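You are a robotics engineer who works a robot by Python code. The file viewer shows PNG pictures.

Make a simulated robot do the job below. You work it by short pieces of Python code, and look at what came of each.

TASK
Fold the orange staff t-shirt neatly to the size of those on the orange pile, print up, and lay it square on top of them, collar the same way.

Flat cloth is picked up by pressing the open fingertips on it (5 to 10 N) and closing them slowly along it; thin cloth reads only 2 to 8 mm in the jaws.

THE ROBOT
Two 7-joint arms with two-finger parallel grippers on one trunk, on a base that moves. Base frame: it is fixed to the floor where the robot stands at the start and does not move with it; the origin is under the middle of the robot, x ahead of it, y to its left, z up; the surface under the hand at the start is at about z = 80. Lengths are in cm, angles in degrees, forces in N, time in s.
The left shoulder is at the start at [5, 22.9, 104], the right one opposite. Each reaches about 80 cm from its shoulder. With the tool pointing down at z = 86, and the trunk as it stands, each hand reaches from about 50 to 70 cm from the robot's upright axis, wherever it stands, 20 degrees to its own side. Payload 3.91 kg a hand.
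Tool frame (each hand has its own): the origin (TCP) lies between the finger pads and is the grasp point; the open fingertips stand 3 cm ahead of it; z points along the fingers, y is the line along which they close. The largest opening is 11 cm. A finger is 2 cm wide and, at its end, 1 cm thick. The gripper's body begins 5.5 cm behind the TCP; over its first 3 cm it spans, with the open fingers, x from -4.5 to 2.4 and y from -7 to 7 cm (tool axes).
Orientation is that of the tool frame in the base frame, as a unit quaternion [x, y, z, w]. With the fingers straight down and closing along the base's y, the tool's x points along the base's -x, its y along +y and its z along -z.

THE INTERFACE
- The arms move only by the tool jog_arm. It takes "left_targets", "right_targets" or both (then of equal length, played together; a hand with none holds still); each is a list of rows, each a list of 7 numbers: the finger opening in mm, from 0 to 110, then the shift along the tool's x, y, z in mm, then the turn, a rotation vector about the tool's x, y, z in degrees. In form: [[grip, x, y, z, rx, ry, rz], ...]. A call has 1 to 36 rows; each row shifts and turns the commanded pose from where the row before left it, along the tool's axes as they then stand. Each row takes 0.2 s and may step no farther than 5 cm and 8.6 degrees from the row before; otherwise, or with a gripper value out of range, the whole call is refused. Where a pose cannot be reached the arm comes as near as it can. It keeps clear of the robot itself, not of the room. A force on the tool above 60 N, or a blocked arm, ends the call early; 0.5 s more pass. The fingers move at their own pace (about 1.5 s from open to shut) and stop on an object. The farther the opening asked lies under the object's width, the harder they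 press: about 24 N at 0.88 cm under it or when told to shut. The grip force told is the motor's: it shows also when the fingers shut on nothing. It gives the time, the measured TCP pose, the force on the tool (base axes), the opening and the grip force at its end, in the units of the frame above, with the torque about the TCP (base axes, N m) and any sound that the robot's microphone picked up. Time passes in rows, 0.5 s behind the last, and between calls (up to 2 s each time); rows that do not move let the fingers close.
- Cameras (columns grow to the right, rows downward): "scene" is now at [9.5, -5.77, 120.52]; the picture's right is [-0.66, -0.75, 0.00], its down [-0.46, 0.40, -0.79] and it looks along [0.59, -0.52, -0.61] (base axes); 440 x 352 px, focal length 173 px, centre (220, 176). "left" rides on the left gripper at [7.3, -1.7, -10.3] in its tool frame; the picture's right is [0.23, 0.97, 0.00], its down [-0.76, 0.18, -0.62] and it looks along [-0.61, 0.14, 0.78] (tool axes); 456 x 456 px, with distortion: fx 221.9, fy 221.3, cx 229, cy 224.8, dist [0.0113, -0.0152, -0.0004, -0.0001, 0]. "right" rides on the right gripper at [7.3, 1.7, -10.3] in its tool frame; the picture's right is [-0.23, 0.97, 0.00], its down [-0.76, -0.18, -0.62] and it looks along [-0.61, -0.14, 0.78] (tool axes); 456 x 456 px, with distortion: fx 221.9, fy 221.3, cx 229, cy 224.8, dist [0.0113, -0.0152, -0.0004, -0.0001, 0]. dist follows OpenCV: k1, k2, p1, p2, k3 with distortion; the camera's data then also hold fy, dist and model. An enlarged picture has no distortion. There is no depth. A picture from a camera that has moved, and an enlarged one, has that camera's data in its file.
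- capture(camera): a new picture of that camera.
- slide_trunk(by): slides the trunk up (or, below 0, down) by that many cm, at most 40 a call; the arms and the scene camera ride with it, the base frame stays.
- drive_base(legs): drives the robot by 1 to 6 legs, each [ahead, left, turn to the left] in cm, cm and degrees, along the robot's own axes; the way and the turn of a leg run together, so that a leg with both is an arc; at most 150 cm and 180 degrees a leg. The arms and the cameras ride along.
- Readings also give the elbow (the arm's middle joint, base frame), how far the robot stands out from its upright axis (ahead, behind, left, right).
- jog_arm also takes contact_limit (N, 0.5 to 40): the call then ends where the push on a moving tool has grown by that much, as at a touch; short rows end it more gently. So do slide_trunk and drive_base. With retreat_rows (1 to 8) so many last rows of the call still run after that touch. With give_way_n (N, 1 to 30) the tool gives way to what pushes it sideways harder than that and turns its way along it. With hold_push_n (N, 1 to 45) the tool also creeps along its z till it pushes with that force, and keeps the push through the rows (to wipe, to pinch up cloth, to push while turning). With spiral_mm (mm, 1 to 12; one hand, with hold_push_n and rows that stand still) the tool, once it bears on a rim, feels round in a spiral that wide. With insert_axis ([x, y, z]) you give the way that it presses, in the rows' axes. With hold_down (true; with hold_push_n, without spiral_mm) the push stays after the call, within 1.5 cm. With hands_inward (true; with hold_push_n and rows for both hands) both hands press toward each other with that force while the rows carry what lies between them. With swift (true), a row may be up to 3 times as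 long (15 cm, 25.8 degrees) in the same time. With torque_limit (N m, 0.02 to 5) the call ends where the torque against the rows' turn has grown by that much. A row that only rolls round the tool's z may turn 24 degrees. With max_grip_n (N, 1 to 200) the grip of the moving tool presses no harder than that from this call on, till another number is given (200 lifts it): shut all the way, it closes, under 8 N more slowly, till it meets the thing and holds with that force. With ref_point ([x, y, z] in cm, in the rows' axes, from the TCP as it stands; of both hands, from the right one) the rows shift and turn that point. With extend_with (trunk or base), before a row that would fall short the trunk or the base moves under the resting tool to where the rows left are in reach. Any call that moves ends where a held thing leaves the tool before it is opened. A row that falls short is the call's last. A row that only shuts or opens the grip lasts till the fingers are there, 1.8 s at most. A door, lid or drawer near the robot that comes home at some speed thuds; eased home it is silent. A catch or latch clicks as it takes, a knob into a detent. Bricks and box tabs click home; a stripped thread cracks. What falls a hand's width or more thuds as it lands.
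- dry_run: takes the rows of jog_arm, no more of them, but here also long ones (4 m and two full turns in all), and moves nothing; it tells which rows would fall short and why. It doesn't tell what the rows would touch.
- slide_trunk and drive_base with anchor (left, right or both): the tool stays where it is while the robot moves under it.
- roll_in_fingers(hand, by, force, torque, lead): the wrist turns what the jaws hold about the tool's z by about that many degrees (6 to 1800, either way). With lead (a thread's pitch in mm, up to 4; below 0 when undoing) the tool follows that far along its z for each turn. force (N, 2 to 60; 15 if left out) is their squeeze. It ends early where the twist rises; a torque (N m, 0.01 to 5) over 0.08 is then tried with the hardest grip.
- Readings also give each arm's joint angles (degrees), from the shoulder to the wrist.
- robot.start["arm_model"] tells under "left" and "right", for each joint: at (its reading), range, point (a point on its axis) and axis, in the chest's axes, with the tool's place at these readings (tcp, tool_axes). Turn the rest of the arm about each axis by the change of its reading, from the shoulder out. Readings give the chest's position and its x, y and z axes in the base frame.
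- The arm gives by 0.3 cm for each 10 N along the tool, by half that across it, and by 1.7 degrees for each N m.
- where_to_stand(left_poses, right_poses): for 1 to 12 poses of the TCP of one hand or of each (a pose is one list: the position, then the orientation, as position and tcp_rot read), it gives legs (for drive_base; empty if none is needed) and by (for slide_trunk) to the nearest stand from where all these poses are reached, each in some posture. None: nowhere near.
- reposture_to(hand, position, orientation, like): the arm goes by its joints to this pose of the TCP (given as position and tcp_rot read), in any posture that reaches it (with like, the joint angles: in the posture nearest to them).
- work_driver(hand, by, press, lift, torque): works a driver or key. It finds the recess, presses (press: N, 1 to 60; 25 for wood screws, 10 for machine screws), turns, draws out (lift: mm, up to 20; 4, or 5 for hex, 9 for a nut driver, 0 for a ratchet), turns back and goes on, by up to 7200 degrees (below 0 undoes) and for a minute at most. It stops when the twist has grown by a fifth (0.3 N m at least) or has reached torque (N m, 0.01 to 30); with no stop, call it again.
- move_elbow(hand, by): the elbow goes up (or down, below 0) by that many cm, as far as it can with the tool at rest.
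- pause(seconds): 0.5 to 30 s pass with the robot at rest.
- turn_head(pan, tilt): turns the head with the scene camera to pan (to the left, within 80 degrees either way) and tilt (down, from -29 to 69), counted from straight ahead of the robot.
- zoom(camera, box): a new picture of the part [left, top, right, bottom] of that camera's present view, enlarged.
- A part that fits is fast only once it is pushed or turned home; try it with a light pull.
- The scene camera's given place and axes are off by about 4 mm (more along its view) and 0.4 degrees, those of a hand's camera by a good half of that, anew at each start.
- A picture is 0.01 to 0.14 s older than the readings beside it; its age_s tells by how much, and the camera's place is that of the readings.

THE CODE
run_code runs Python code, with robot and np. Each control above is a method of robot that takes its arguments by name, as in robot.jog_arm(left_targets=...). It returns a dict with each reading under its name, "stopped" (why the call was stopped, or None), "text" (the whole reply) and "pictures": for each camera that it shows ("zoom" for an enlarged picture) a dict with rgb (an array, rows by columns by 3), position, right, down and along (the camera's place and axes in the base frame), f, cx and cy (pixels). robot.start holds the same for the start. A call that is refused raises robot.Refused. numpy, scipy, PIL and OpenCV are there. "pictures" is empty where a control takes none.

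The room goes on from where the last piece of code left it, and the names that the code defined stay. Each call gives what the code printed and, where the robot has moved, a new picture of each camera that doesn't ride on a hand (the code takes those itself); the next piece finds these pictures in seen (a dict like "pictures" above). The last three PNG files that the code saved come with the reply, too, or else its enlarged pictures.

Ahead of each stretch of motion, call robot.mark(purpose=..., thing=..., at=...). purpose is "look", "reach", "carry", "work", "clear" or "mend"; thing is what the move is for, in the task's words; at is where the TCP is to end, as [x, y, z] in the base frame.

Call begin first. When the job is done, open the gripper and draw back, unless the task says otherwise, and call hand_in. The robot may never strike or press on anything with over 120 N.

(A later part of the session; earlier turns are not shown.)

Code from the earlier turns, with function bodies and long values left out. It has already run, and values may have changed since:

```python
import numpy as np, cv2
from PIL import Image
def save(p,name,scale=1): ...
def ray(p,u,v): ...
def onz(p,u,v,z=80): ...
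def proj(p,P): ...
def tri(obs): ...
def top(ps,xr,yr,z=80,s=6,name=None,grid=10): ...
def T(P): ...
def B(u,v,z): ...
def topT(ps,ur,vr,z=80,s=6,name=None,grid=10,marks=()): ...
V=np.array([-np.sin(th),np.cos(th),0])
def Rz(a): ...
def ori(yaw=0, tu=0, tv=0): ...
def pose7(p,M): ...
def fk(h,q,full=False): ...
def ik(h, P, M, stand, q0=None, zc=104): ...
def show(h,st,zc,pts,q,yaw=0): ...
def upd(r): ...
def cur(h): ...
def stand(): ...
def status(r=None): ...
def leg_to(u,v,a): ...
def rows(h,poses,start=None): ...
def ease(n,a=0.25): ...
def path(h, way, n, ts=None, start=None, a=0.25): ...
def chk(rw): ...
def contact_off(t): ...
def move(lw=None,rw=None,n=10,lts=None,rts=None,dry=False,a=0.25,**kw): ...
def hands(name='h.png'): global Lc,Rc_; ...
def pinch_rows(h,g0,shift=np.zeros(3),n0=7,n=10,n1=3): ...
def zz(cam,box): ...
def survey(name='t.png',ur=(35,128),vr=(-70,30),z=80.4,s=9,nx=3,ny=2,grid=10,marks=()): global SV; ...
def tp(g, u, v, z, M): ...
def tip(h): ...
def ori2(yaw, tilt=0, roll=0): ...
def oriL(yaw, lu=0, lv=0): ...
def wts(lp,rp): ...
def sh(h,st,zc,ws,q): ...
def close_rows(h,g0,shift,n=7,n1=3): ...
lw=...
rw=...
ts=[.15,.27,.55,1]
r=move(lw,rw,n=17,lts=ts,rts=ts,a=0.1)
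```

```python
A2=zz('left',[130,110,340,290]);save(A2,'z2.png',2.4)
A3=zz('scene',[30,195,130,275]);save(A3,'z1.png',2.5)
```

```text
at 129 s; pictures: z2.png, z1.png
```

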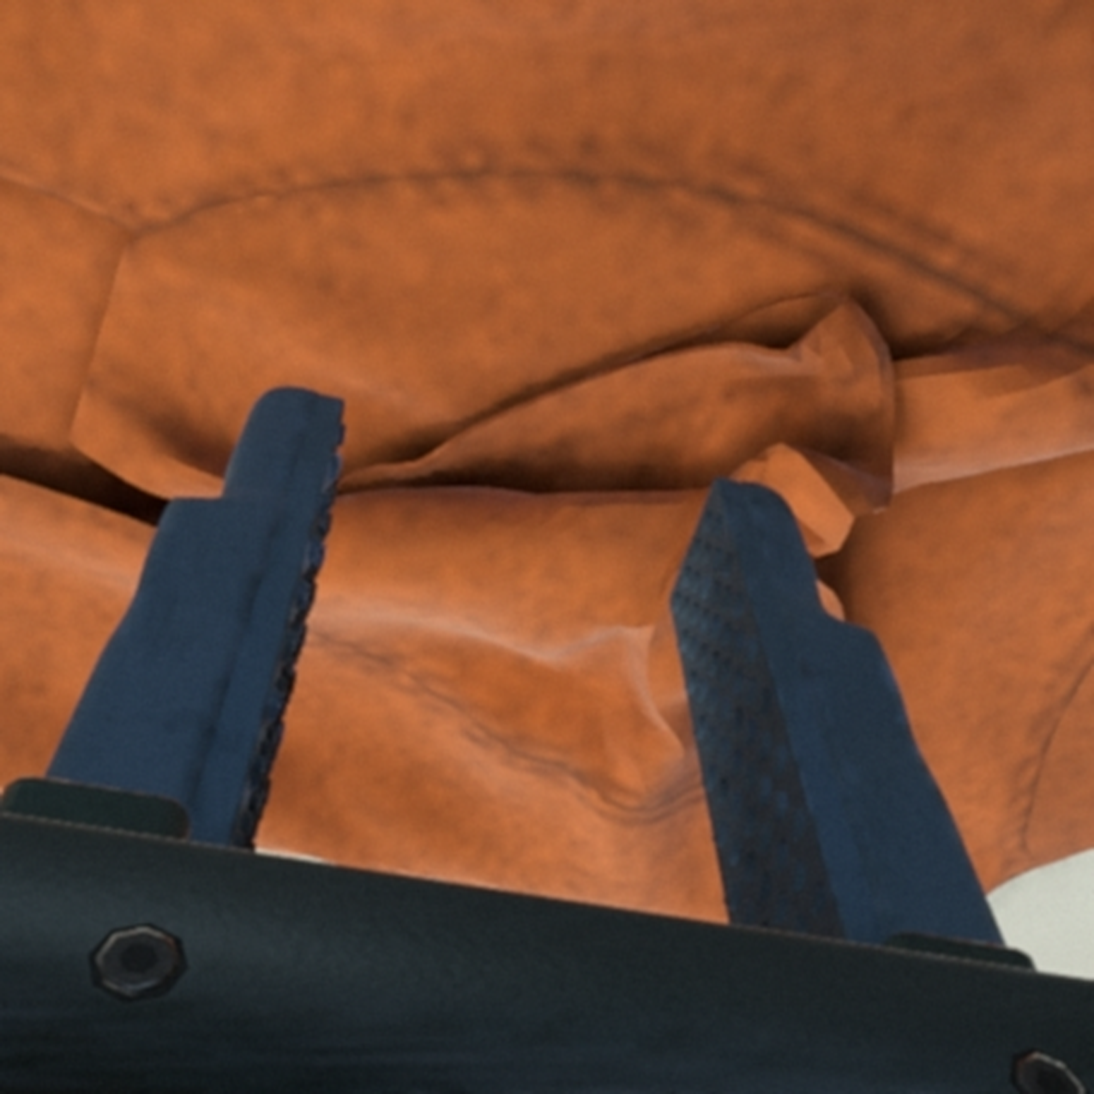

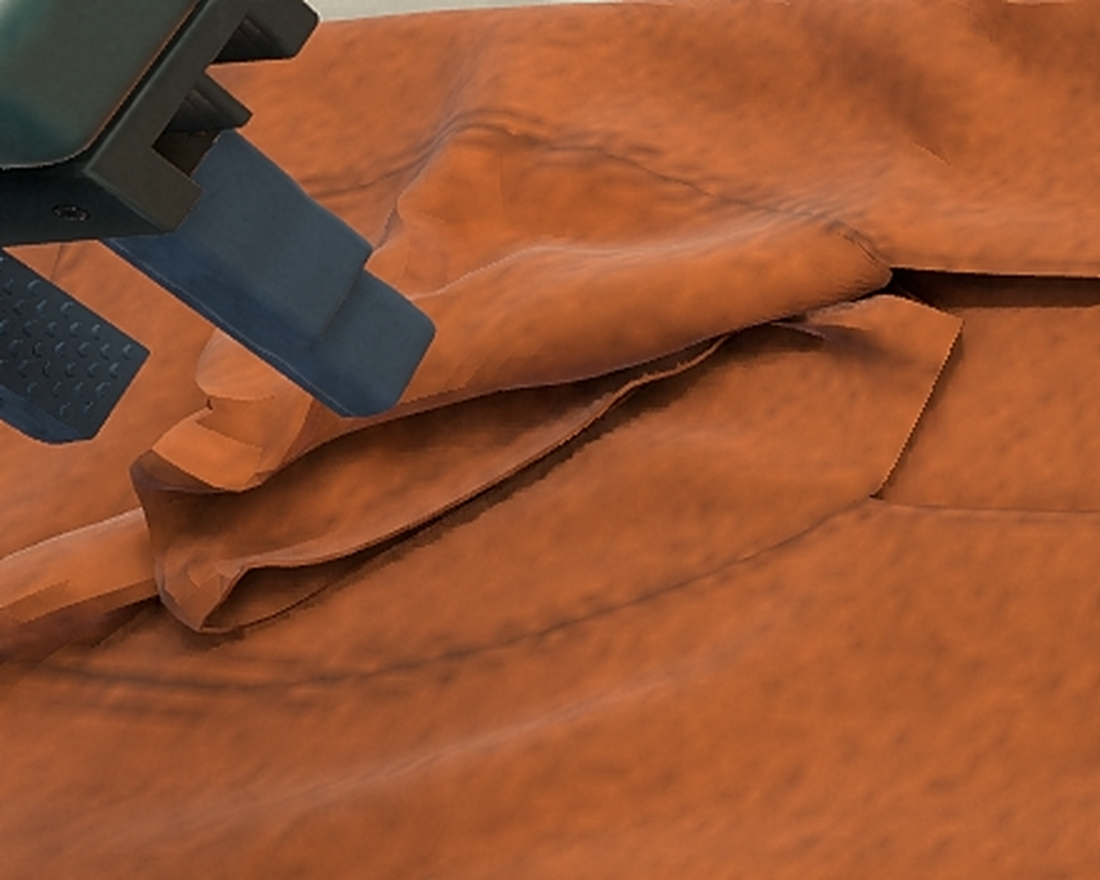

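```python
for n,(a,b) in dict(tip=((200,630),(850,300)),lump=((243,490),(780,445)),lump2=((133,467),(885,510)),lump3=((185,415),(820,558)),roll=((530,248),(555,660)),roll2=((415,298),(648,628)),seam=((465,125),(635,818)),armpitN=((875,497),(133,235)),cuffN=((962,320),(72,440))).items():
    P,e=tri([(A3,a[0]/2.5,a[1]/2.5),(A2,b[0]/2.4,b[1]/2.4)]);print(n,np.round(T(P),1),e)
```

```text
tip [56.7 -0.4 81.7] [np.float64(0.08), np.float64(0.08)]
lump [59.2 -1.1 83.7] [np.float64(0.08), np.float64(0.08)]
lump2 [59.5  1.3 84.3] [np.float64(0.11), np.float64(0.11)]
lump3 [60.5  0.2 85.1] [np.float64(0.17), np.float64(0.17)]
roll [66.4 -3.1 82.7] [np.float64(0.1), np.float64(0.1)]
roll2 [64.5 -1.6 83.3] [np.float64(0.04), np.float64(0.04)]
seam [69.9  0.4 83.5] [np.float64(0.17), np.float64(0.17)]
armpitN [ 60.5 -14.2  80.8] [np.float64(0.13), np.float64(0.13)]
cuffN [ 65.1 -14.7  81.5] [np.float64(0.14), np.float64(0.14)]
at 129 s; pictures: none, as the robot has not moved
```

```python
robot.mark(purpose='work',thing='orange t-shirt: pat the sleeve flat',at=B(64.3,-1,84.8).tolist())
Ml=oriL(8,0,0)
lw=[tp(16,60.8,0.0,87.5,Ml),tp(16,60.2,0.1,83.5,Ml),tp(16,60.0,0.1,81.8,Ml),tp(16,60.0,0.1,81.8,Ml),tp(18,60.8,0,85.3,Ml),tp(26,64.0,-0.6,85.3,Ml),tp(26,64.2,-0.6,81.9,Ml),tp(26,64.2,-0.6,81.9,Ml),tp(30,64.6,-1.5,87,Ml)]
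lts=[.22,.33,.42,.47,.58,.68,.8,.86,1]
rw=[tp(44,57.5,-52,86.5,oriL(-160,-13,0)),tp(44,54.6,-51.8,84.8,oriL(-178,-20,0))]
r=move(lw,rw,n=28,lts=lts,rts=[.65,1],a=0.08)
if r:
    hands();A3=zz('scene',[30,195,130,275]);save(A3,'z1.png',2.5)
```

```text
{'left_targets': (np.float64(18.3), np.float64(0.3)), 'right_targets': (np.float64(3.4), np.float64(3.0))}
stopped: None t 134.8
stand [ 28.  -45.1   0.6] chest z 111.98
left uvz [64.52 -1.55 90.01] lean u,v [-0.2 -0.3] gap 2.96 gf 0.0 F [0.1, -0.1, -0.3] q [ 109   87 -116  111  -91   84 -149]
right uvz [ 55.65 -51.83  87.62] lean u,v [-20.3  -0.2] gap 4.61 gf 0.0 F [0.4, 0.0, 0.4] q [  94   28 -107  120  -74   75   85]
at 135 s; pictures: scene, h.png, z1.png
```

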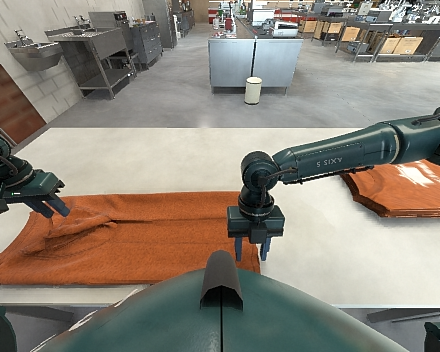

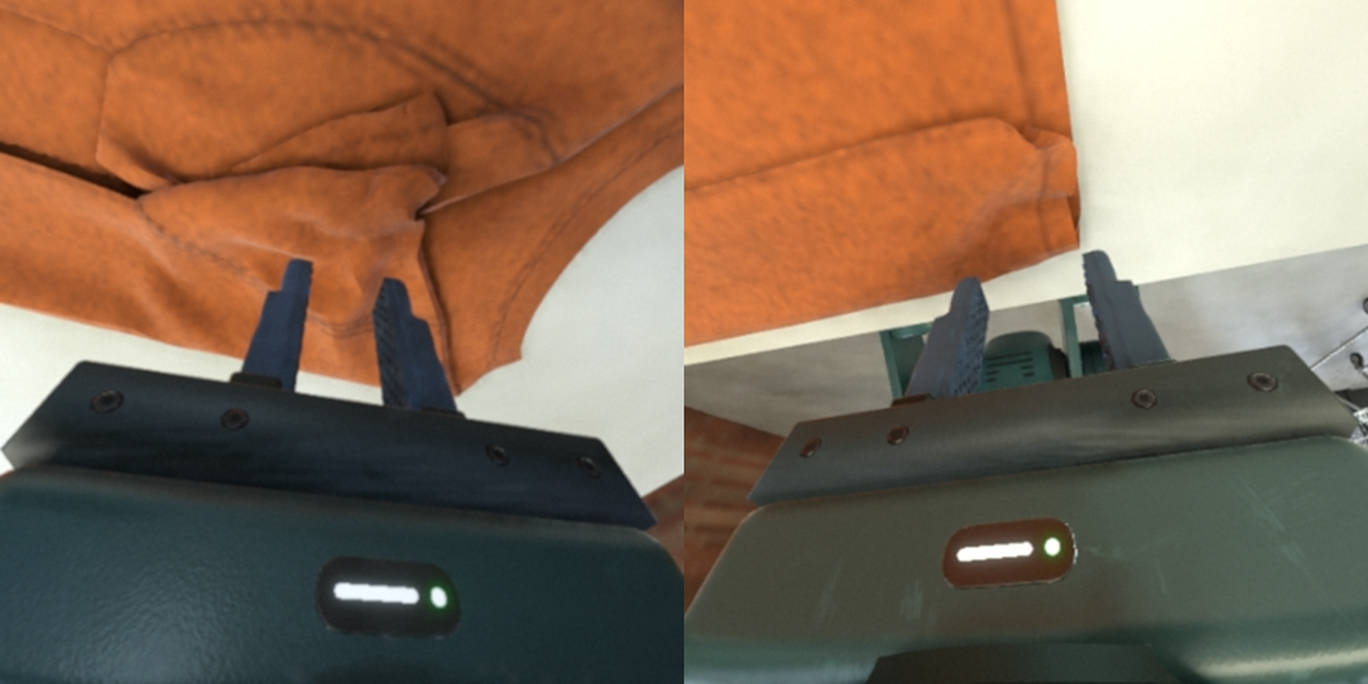

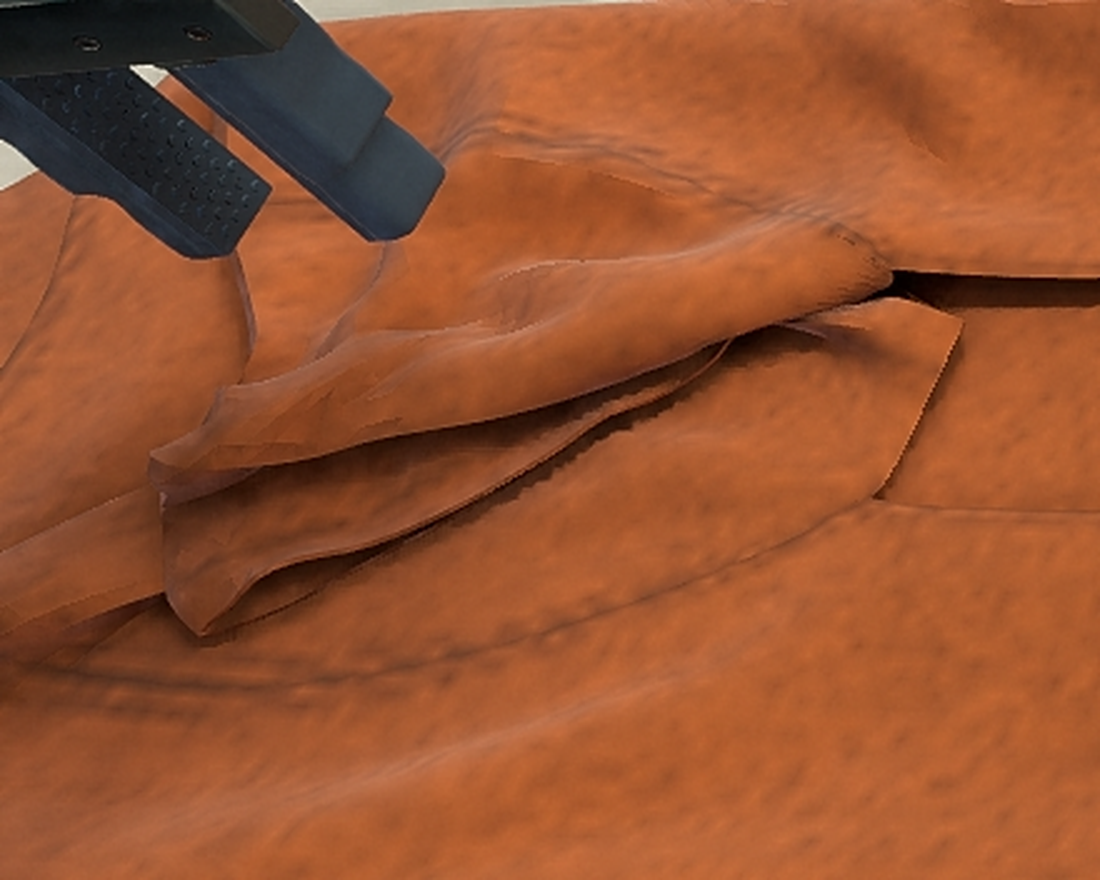

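```python
robot.mark(purpose='reach',thing='hem of the orange t-shirt',at=B(75.7,-51,83.5).tolist())
r=move([tp(44,71,-28,89,oriL(5,-11)),tp(44,75.5,-47,87,oriL(2,-19)),tp(44,75.5,-51,84.8,oriL(2,-20))],None,n=18)
if r:
    hands();_=survey(ur=(40,95),z=81)
    a=topT([Lc],(48,84),(-62,-38),z=81.2,s=20,grid=5);b=topT([Rc_],(48,84),(-62,-38),z=80.6,s=20,grid=5)
    Image.fromarray(np.hstack([a,b])).save('z1.png')
```

```text
{'left_targets': (np.float64(36.2), np.float64(1.5))}
stopped: None t 138.8
stand [ 28.  -45.1   0.6] chest z 111.96
left uvz [ 76.69 -50.99  87.45] lean u,v [-20.1   0.2] gap 4.41 gf 0.2 F [0.0, -0.3, -0.1] q [  89  -10 -106   42  -64   92 -128]
right uvz [ 55.64 -51.81  87.63] lean u,v [-20.2  -0.4] gap 4.61 gf 0.1 F [0.2, -0.1, 0.2] q [  94   28 -107  120  -74   75   85]
at 139 s; pictures: scene, h.png, t.png, z1.png
```

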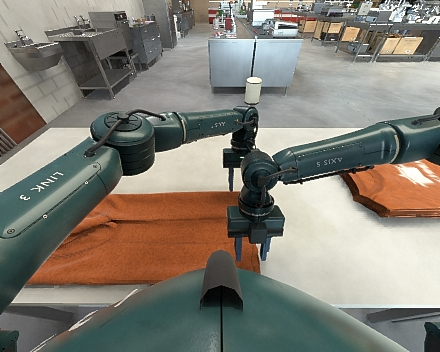

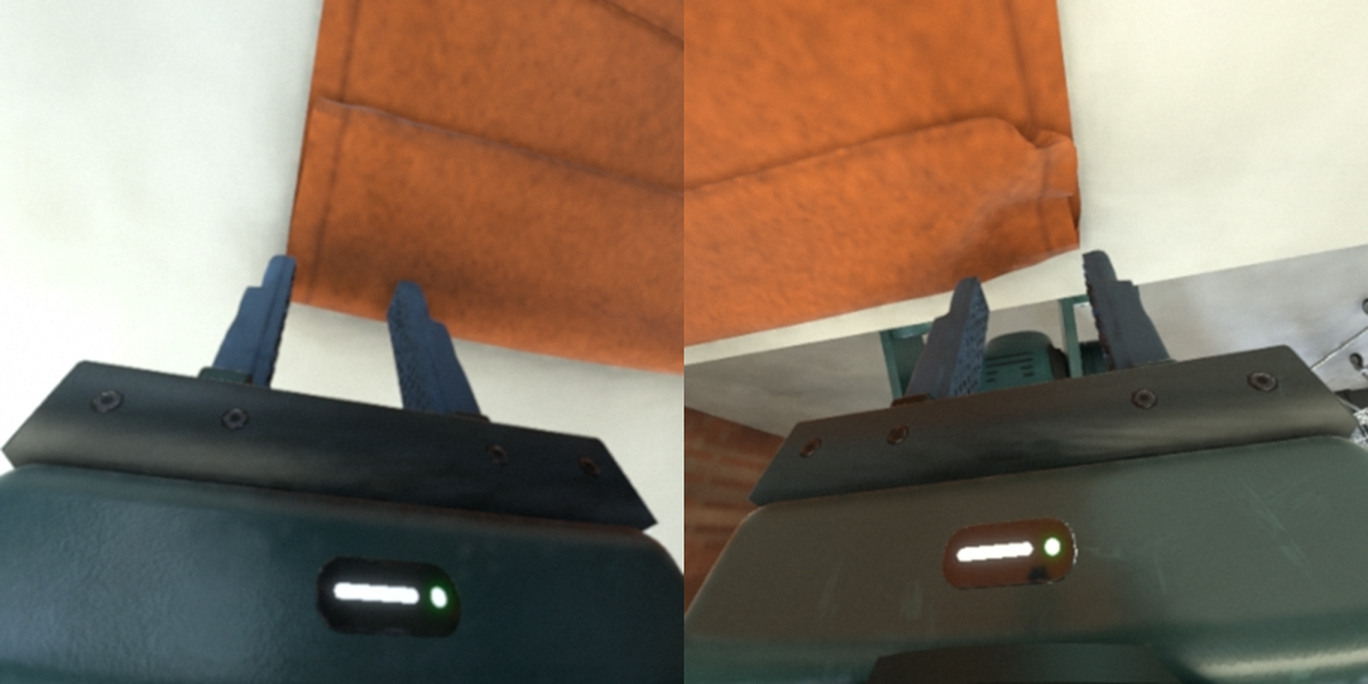

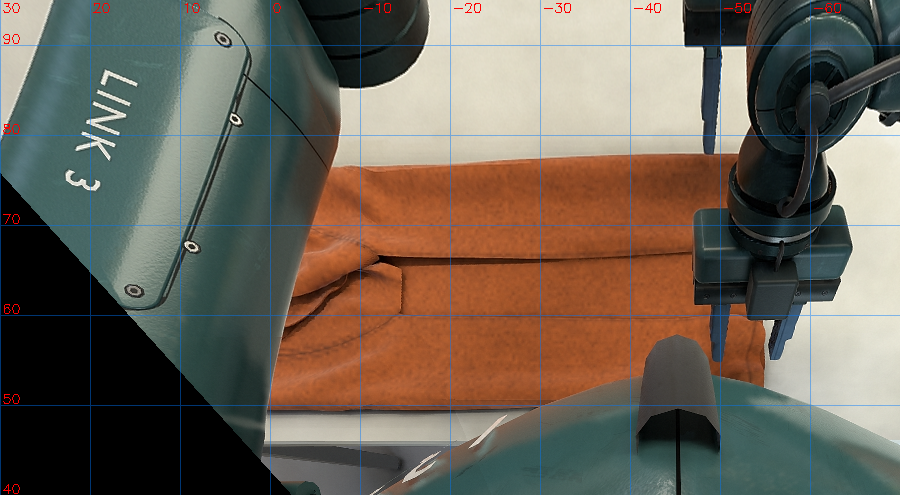

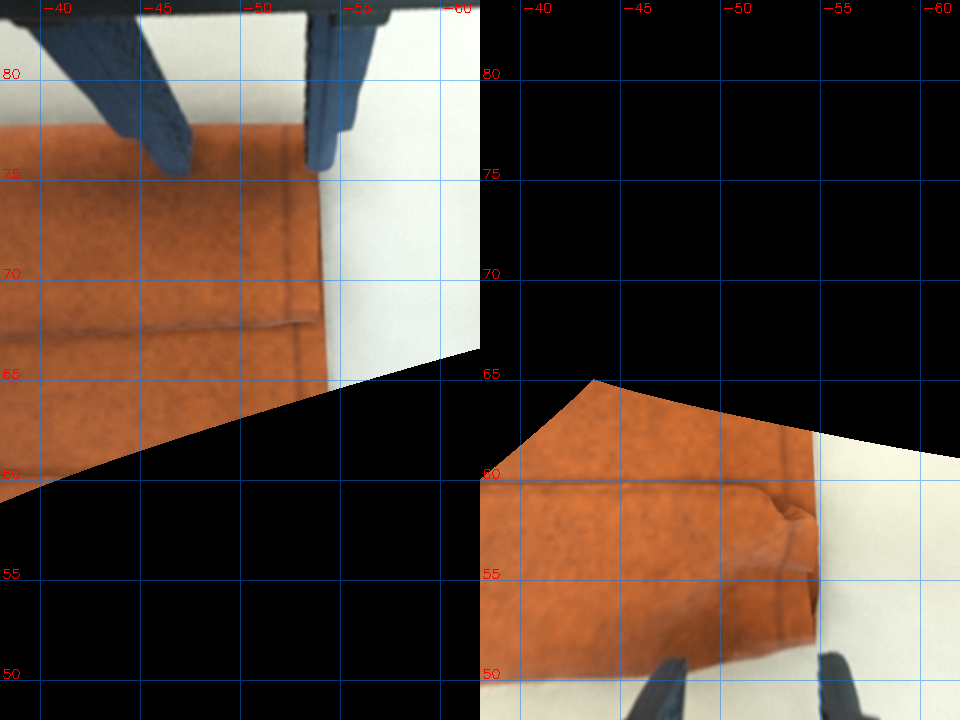

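```python
r=move([tp(44,74.7,-50.6,82.0,oriL(2,-20))],[tp(44,54.5,-51.4,81.6,oriL(-178,-20))],n=5)
if r:
    r=robot.jog_arm(left_targets=pinch_rows('left',44,2.2*V,n0=7,n=8,n1=3),right_targets=pinch_rows('right',44,2.2*V,n0=7,n=8,n1=3),hold_push_n=7);status(r)
    print(tip('left'),tip('right'))
    a=zz('left',[130,90,330,290]);b=zz('right',[130,90,330,290])
    Image.fromarray(np.hstack([a['rgb'],b['rgb']])).resize((1368,684),Image.LANCZOS).save('h.png')
```

```text
{'left_targets': (np.float64(6.9), np.float64(0.1)), 'right_targets': (np.float64(7.9), np.float64(0.1))}
stopped: None t 140.3
stand [ 28.  -45.1   0.6] chest z 111.96
left uvz [ 75.75 -50.58  84.8 ] lean u,v [-20.    0.2] gap 4.41 gf 0.0 F [0.1, -0.2, 0.6] q [  87   -8 -107   46  -65   89 -127]
right uvz [ 55.47 -51.34  84.36] lean u,v [-19.8   0.2] gap 4.32 gf 0.1 F [0.0, 0.1, 0.4] q [  91   26 -110  119  -78   72   85]
stopped: None t 144.2
stand [ 28.  -45.1   0.6] chest z 111.97
left uvz [ 75.32 -48.55  83.98] lean u,v [-19.7  -0. ] gap 0.81 gf 5.6 F [-1.1, -1.7, 8.5] q [  87   -3 -107   53  -66   86 -125]
right uvz [ 55.05 -49.23  83.41] lean u,v [-19.7   0.1] gap 0.67 gf 3.5 F [-0.7, -1.1, 6.0] q [  89   22 -110  116  -80   71   87]
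[ 74.30307452 -48.54711842  81.15583043] [ 54.03533757 -49.22914586  80.58634379]
at 144 s; pictures: scene, h.png
```

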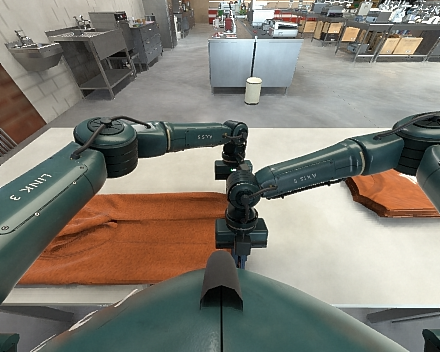

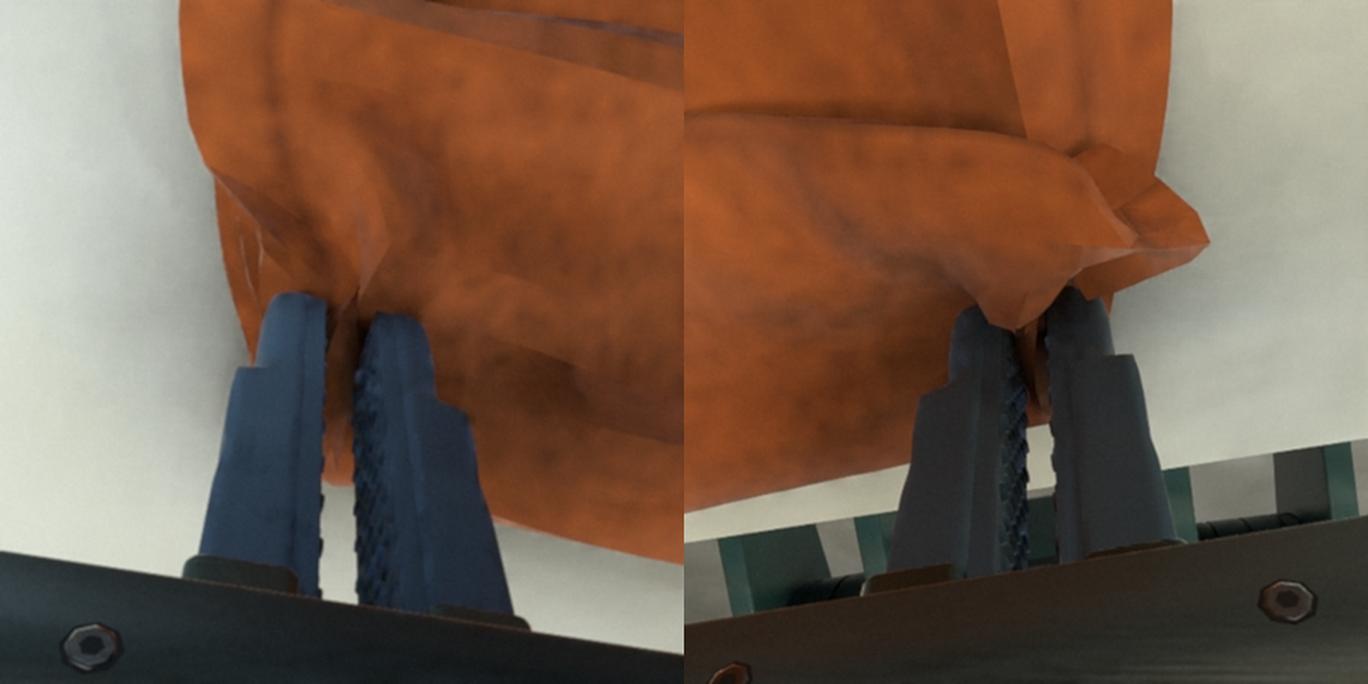

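```python
robot.mark(purpose='work',thing='orange t-shirt: fold the hem up to the collar',at=B(73.3,6.5,87.5).tolist())
lw=[tp(0,74.2,-47,87,oriL(2,-20,2)),tp(0,73.8,-43.8,94.5,oriL(2,-20,0)),tp(0,73.4,-39.2,100.4,oriL(2,-20,-3))]
rw=[tp(0,53.9,-47.7,86.5,oriL(-178,-20,2)),tp(0,53.5,-44.4,94,oriL(-178,-20,0)),tp(0,53.1,-39.8,99.9,oriL(-178,-20,-3))]
r=move(lw,rw,n=13,lts=[.28,.66,1],rts=[.28,.66,1])
if r:
    hands();A1=zz('scene',[100,120,320,296]);save(A1,'z1.png',2.5)
```

```text
{'left_targets': (np.float64(20.7), np.float64(0.8)), 'right_targets': (np.float64(20.8), np.float64(0.8))}
stopped: None t 147.3
stand [ 28.  -45.1   0.6] chest z 111.97
left uvz [ 74.48 -38.94 102.87] lean u,v [-20.3  -2.8] gap 0.72 gf 2.7 F [0.2, -0.1, -0.3] q [ 105   17  -98   73  -57  100 -122]
right uvz [ 54.26 -39.71 102.59] lean u,v [-20.2  -2.6] gap 0.41 gf 24.2 F [0.7, -0.1, -0.1] q [106   6 -90 103 -53  88  96]
at 148 s; pictures: scene, h.png, z1.png
```

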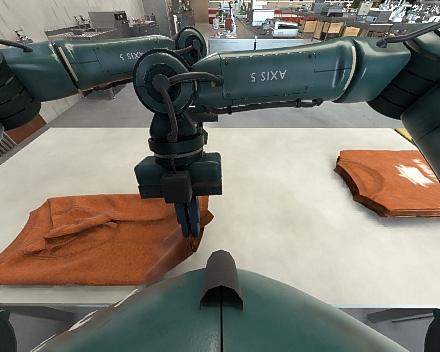

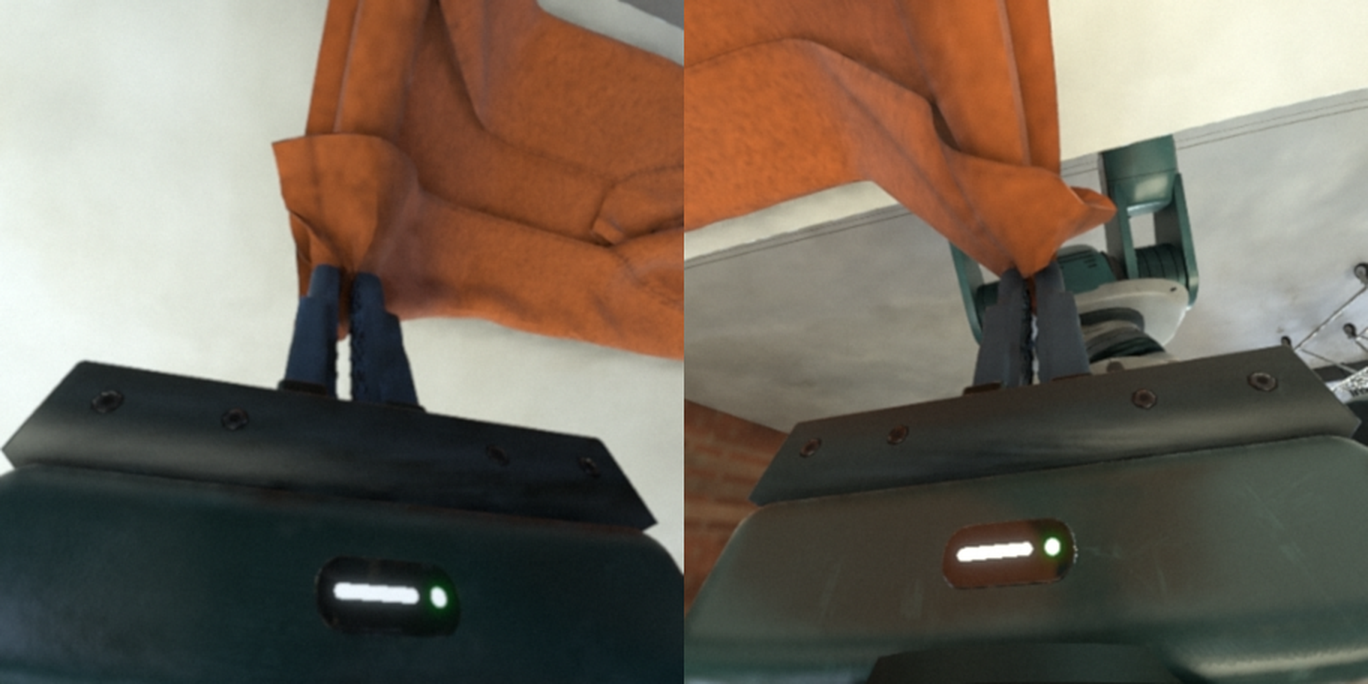

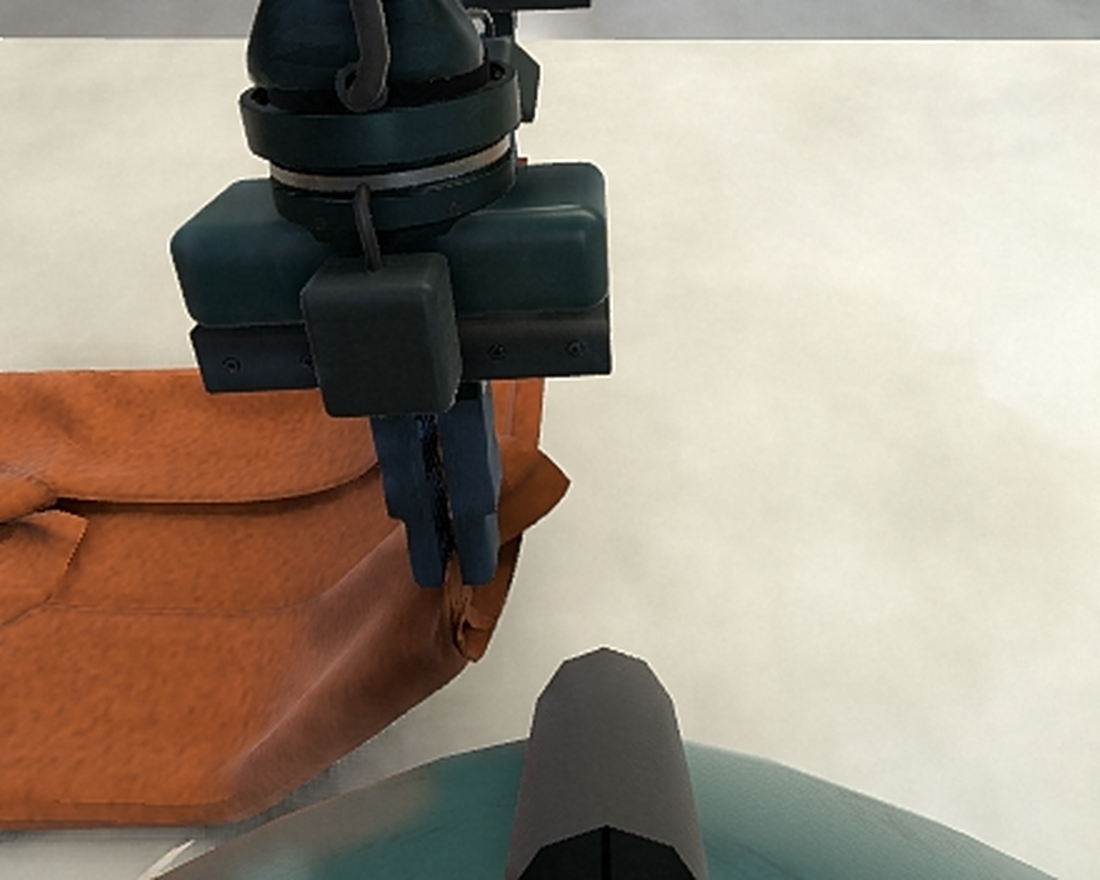

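```python
r=robot.drive_base(legs=[leg_to(27.6,-9,0.3)]);status(r)
hands();_=survey(ur=(40,95),z=81,vr=(-45,30));A1=zz('scene',[110,130,330,306]);save(A1,'z1.png',2.5)
```

```text
stopped: None t 151.3
stand [28.1 -8.9  0. ] chest z 111.96
left uvz [ 74.29  -3.11 102.86] lean u,v [-20.2  -2.8] gap 0.72 gf 3.3 F [-0.1, -0.4, -0.3] q [ 105   17  -98   73  -57  100 -122]
right uvz [ 54.08  -3.8  102.55] lean u,v [-20.2  -2.5] gap 0.41 gf 24.0 F [0.2, -0.4, 0.0] q [106   6 -90 103 -53  88  96]
at 152 s; pictures: scene, h.png, t.png, z1.png
```

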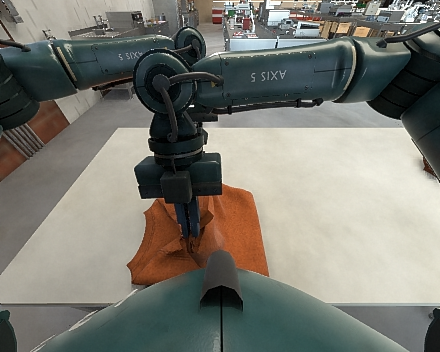

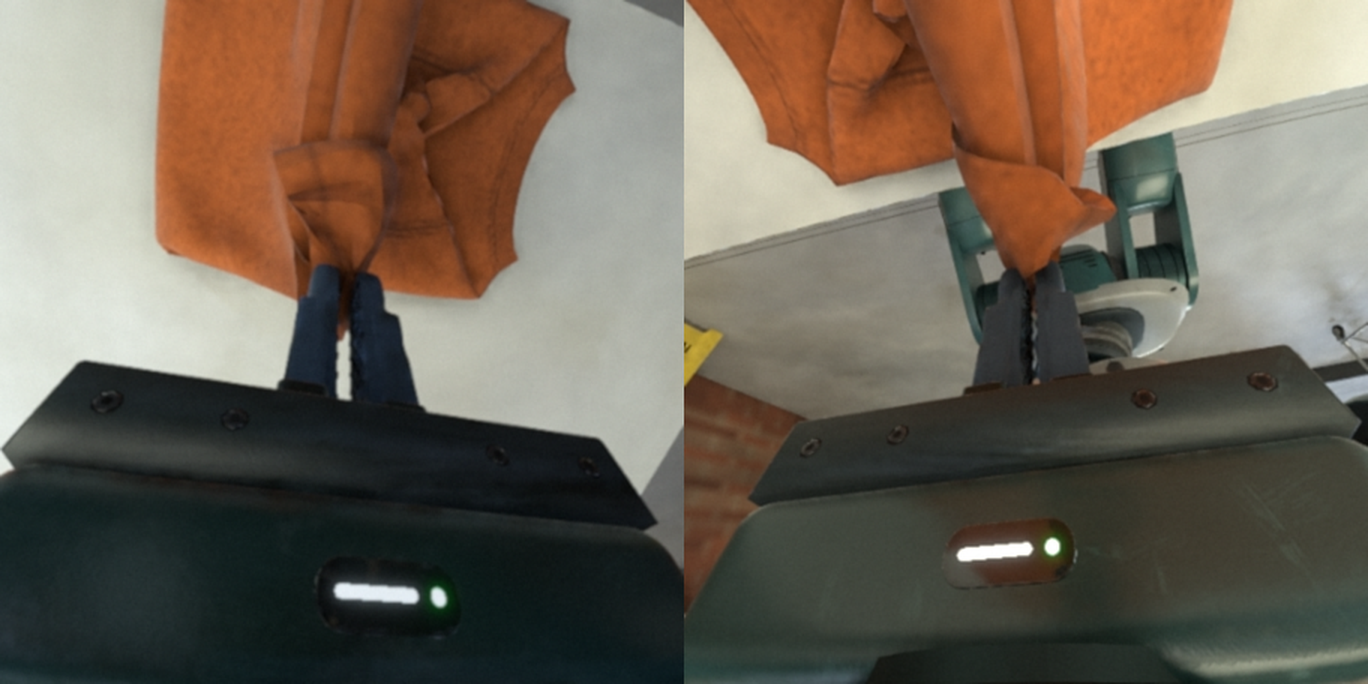

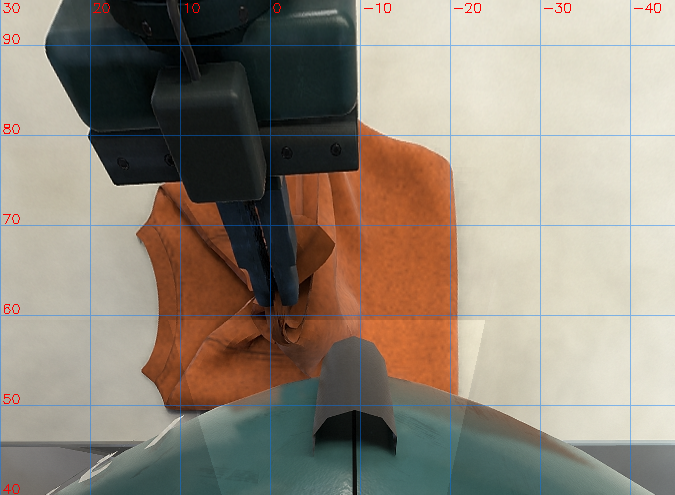

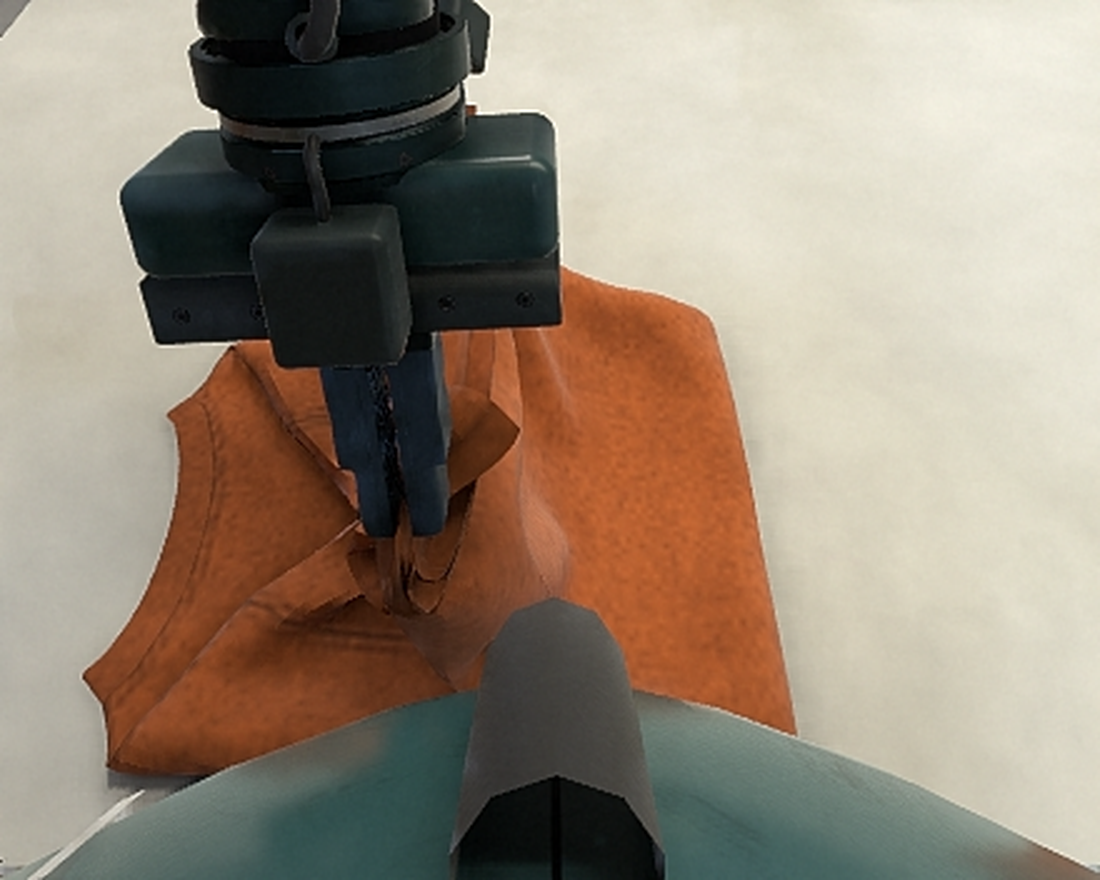

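```python
print(tip('left'),tip('right'))
lw=[tp(0,72.8,2.4,93,oriL(2,-20,-6)),tp(0,72.3,6.4,85.6,oriL(2,-20,-9))]
rw=[tp(0,52.7,1.8,92.6,oriL(-178,-20,-5)),tp(0,52.3,5.8,85.2,oriL(-178,-20,-7))]
r=move(lw,rw,n=12)
if r:
    hands();_=survey(ur=(40,95),z=81.5,vr=(-45,30));A1=zz('scene',[90,150,300,318]);save(A1,'z1.png',2.5)
```

```text
[ 73.26038371  -3.25190755 100.04726686] [53.04554489 -3.92315274 99.73749344]
{'left_targets': (np.float64(17.9), np.float64(0.6)), 'right_targets': (np.float64(17.9), np.float64(0.5))}
stopped: None t 154.5
stand [28.1 -8.9  0. ] chest z 111.87
left uvz [73.33  6.89 88.4 ] lean u,v [-20.2  -8.9] gap 0.72 gf 3.6 F [0.1, -0.4, 0.1] q [  92   36 -104   86  -67   85 -134]
right uvz [53.3   6.15 87.99] lean u,v [-20.1  -6.8] gap 0.41 gf 23.6 F [0.1, -0.4, 0.4] q [  93  -17 -104   82  -64   80   92]
at 156 s; pictures: scene, h.png, t.png, z1.png
```

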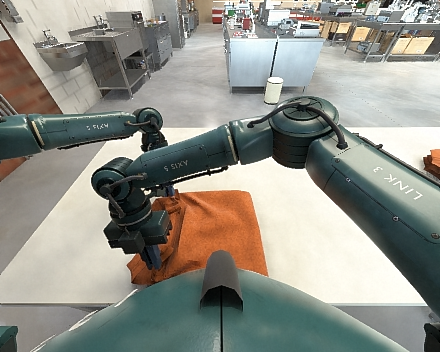

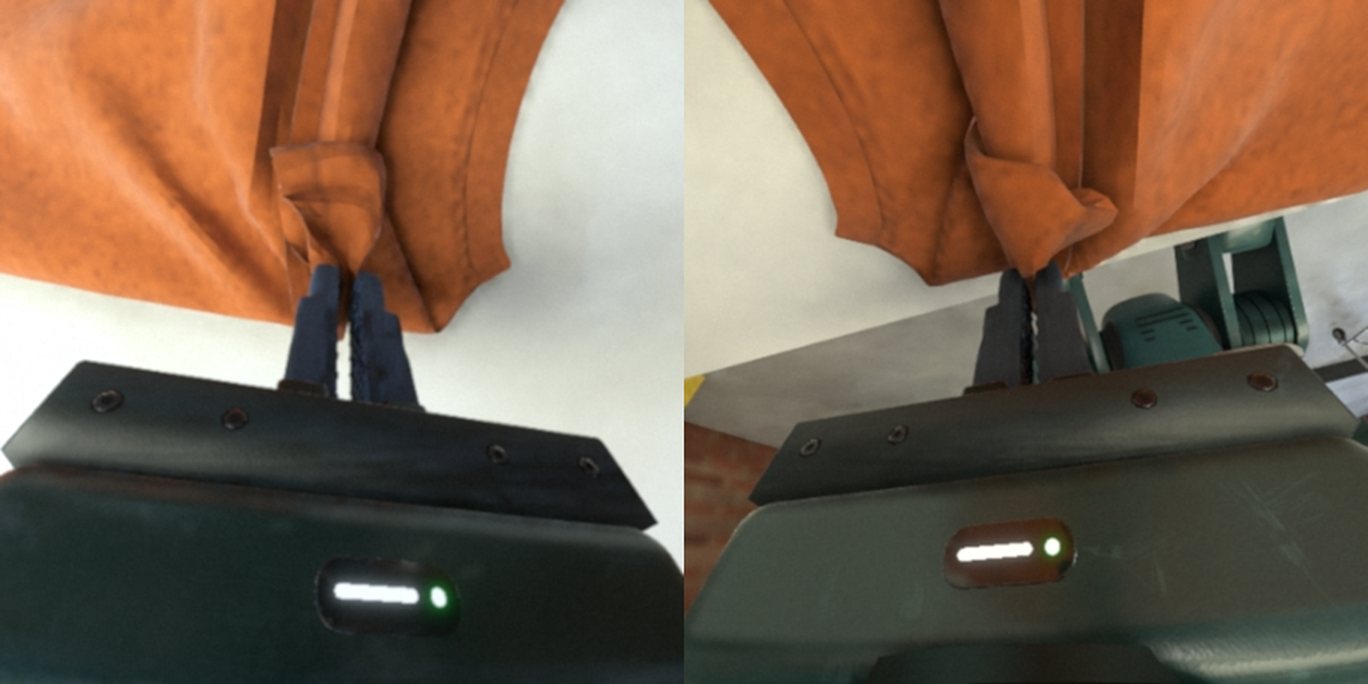

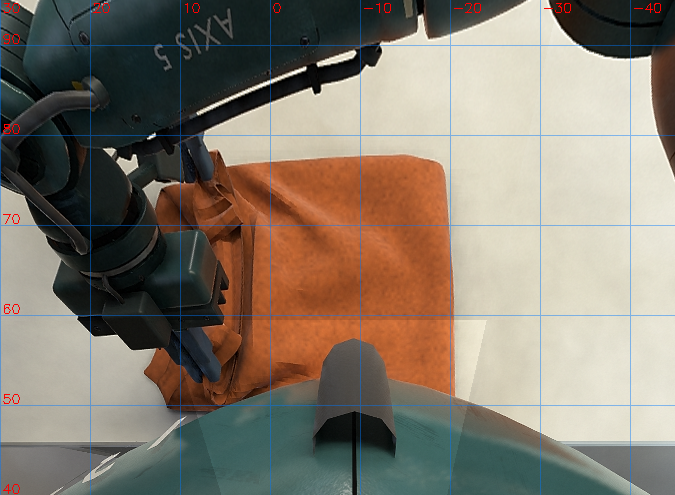

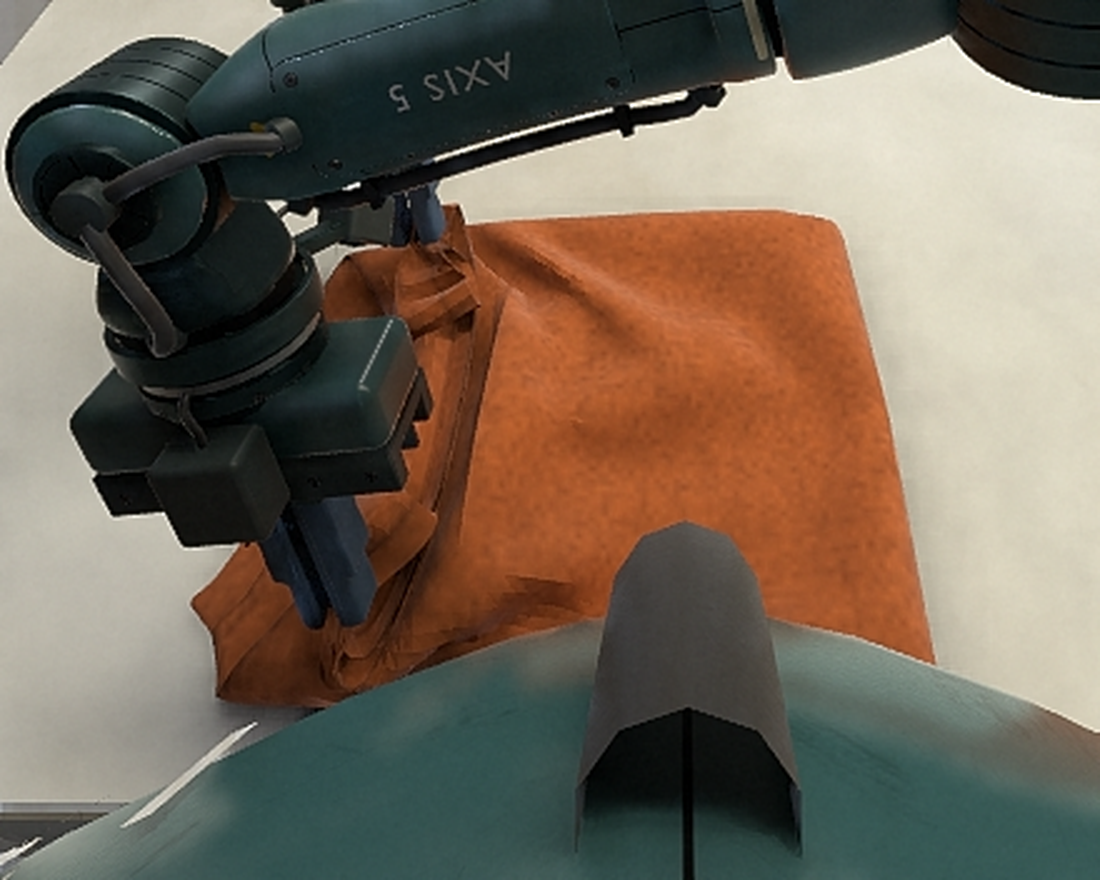

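```python
robot.mark(purpose='clear',thing='orange t-shirt',at=B(73.3,15,93).tolist())
lw=[tp(0,72.3,7.0,85.0,oriL(2,-20,-7)),tp(30,72.3,8.8,84.8,oriL(2,-20,-1)),tp(56,72.3,12.5,84.8,oriL(2,-20,10)),tp(56,72.3,17.5,84.8,oriL(2,-20,22)),tp(56,72.5,17.5,90,oriL(2,-20,22))]
rw=[tp(0,52.3,6.4,84.6,oriL(-178,-20,-5)),tp(30,52.3,8.2,84.4,oriL(-178,-20,0)),tp(56,52.3,11.9,84.4,oriL(-178,-20,10)),tp(56,52.3,16.9,84.4,oriL(-178,-20,22)),tp(56,52.5,16.9,89.6,oriL(-178,-20,22))]
ts=[.1,.3,.55,.8,1]
r=move(lw,rw,n=19,lts=ts,rts=ts,a=0.1)
if r:
    hands();_=survey(ur=(40,95),z=82,vr=(-45,30));A1=zz('scene',[90,150,300,318]);save(A1,'z1.png',2.5)
```

```text
{'left_targets': (np.float64(19.2), np.float64(2.7)), 'right_targets': (np.float64(19.2), np.float64(2.7))}
stopped: None t 159.8
stand [28.1 -8.9  0. ] chest z 111.99
left uvz [73.5  16.49 92.64] lean u,v [-21.5  21.7] gap 5.63 gf 0.1 F [0.0, -0.1, 0.0] q [ 102   34 -114   86  -77  104 -127]
right uvz [53.57 15.91 92.19] lean u,v [-21.6  21.7] gap 5.65 gf 0.0 F [0.2, -0.1, 0.3] q [ 89 -18 -95  79 -70  62  85]
at 160 s; pictures: scene, h.png, t.png, z1.png
```

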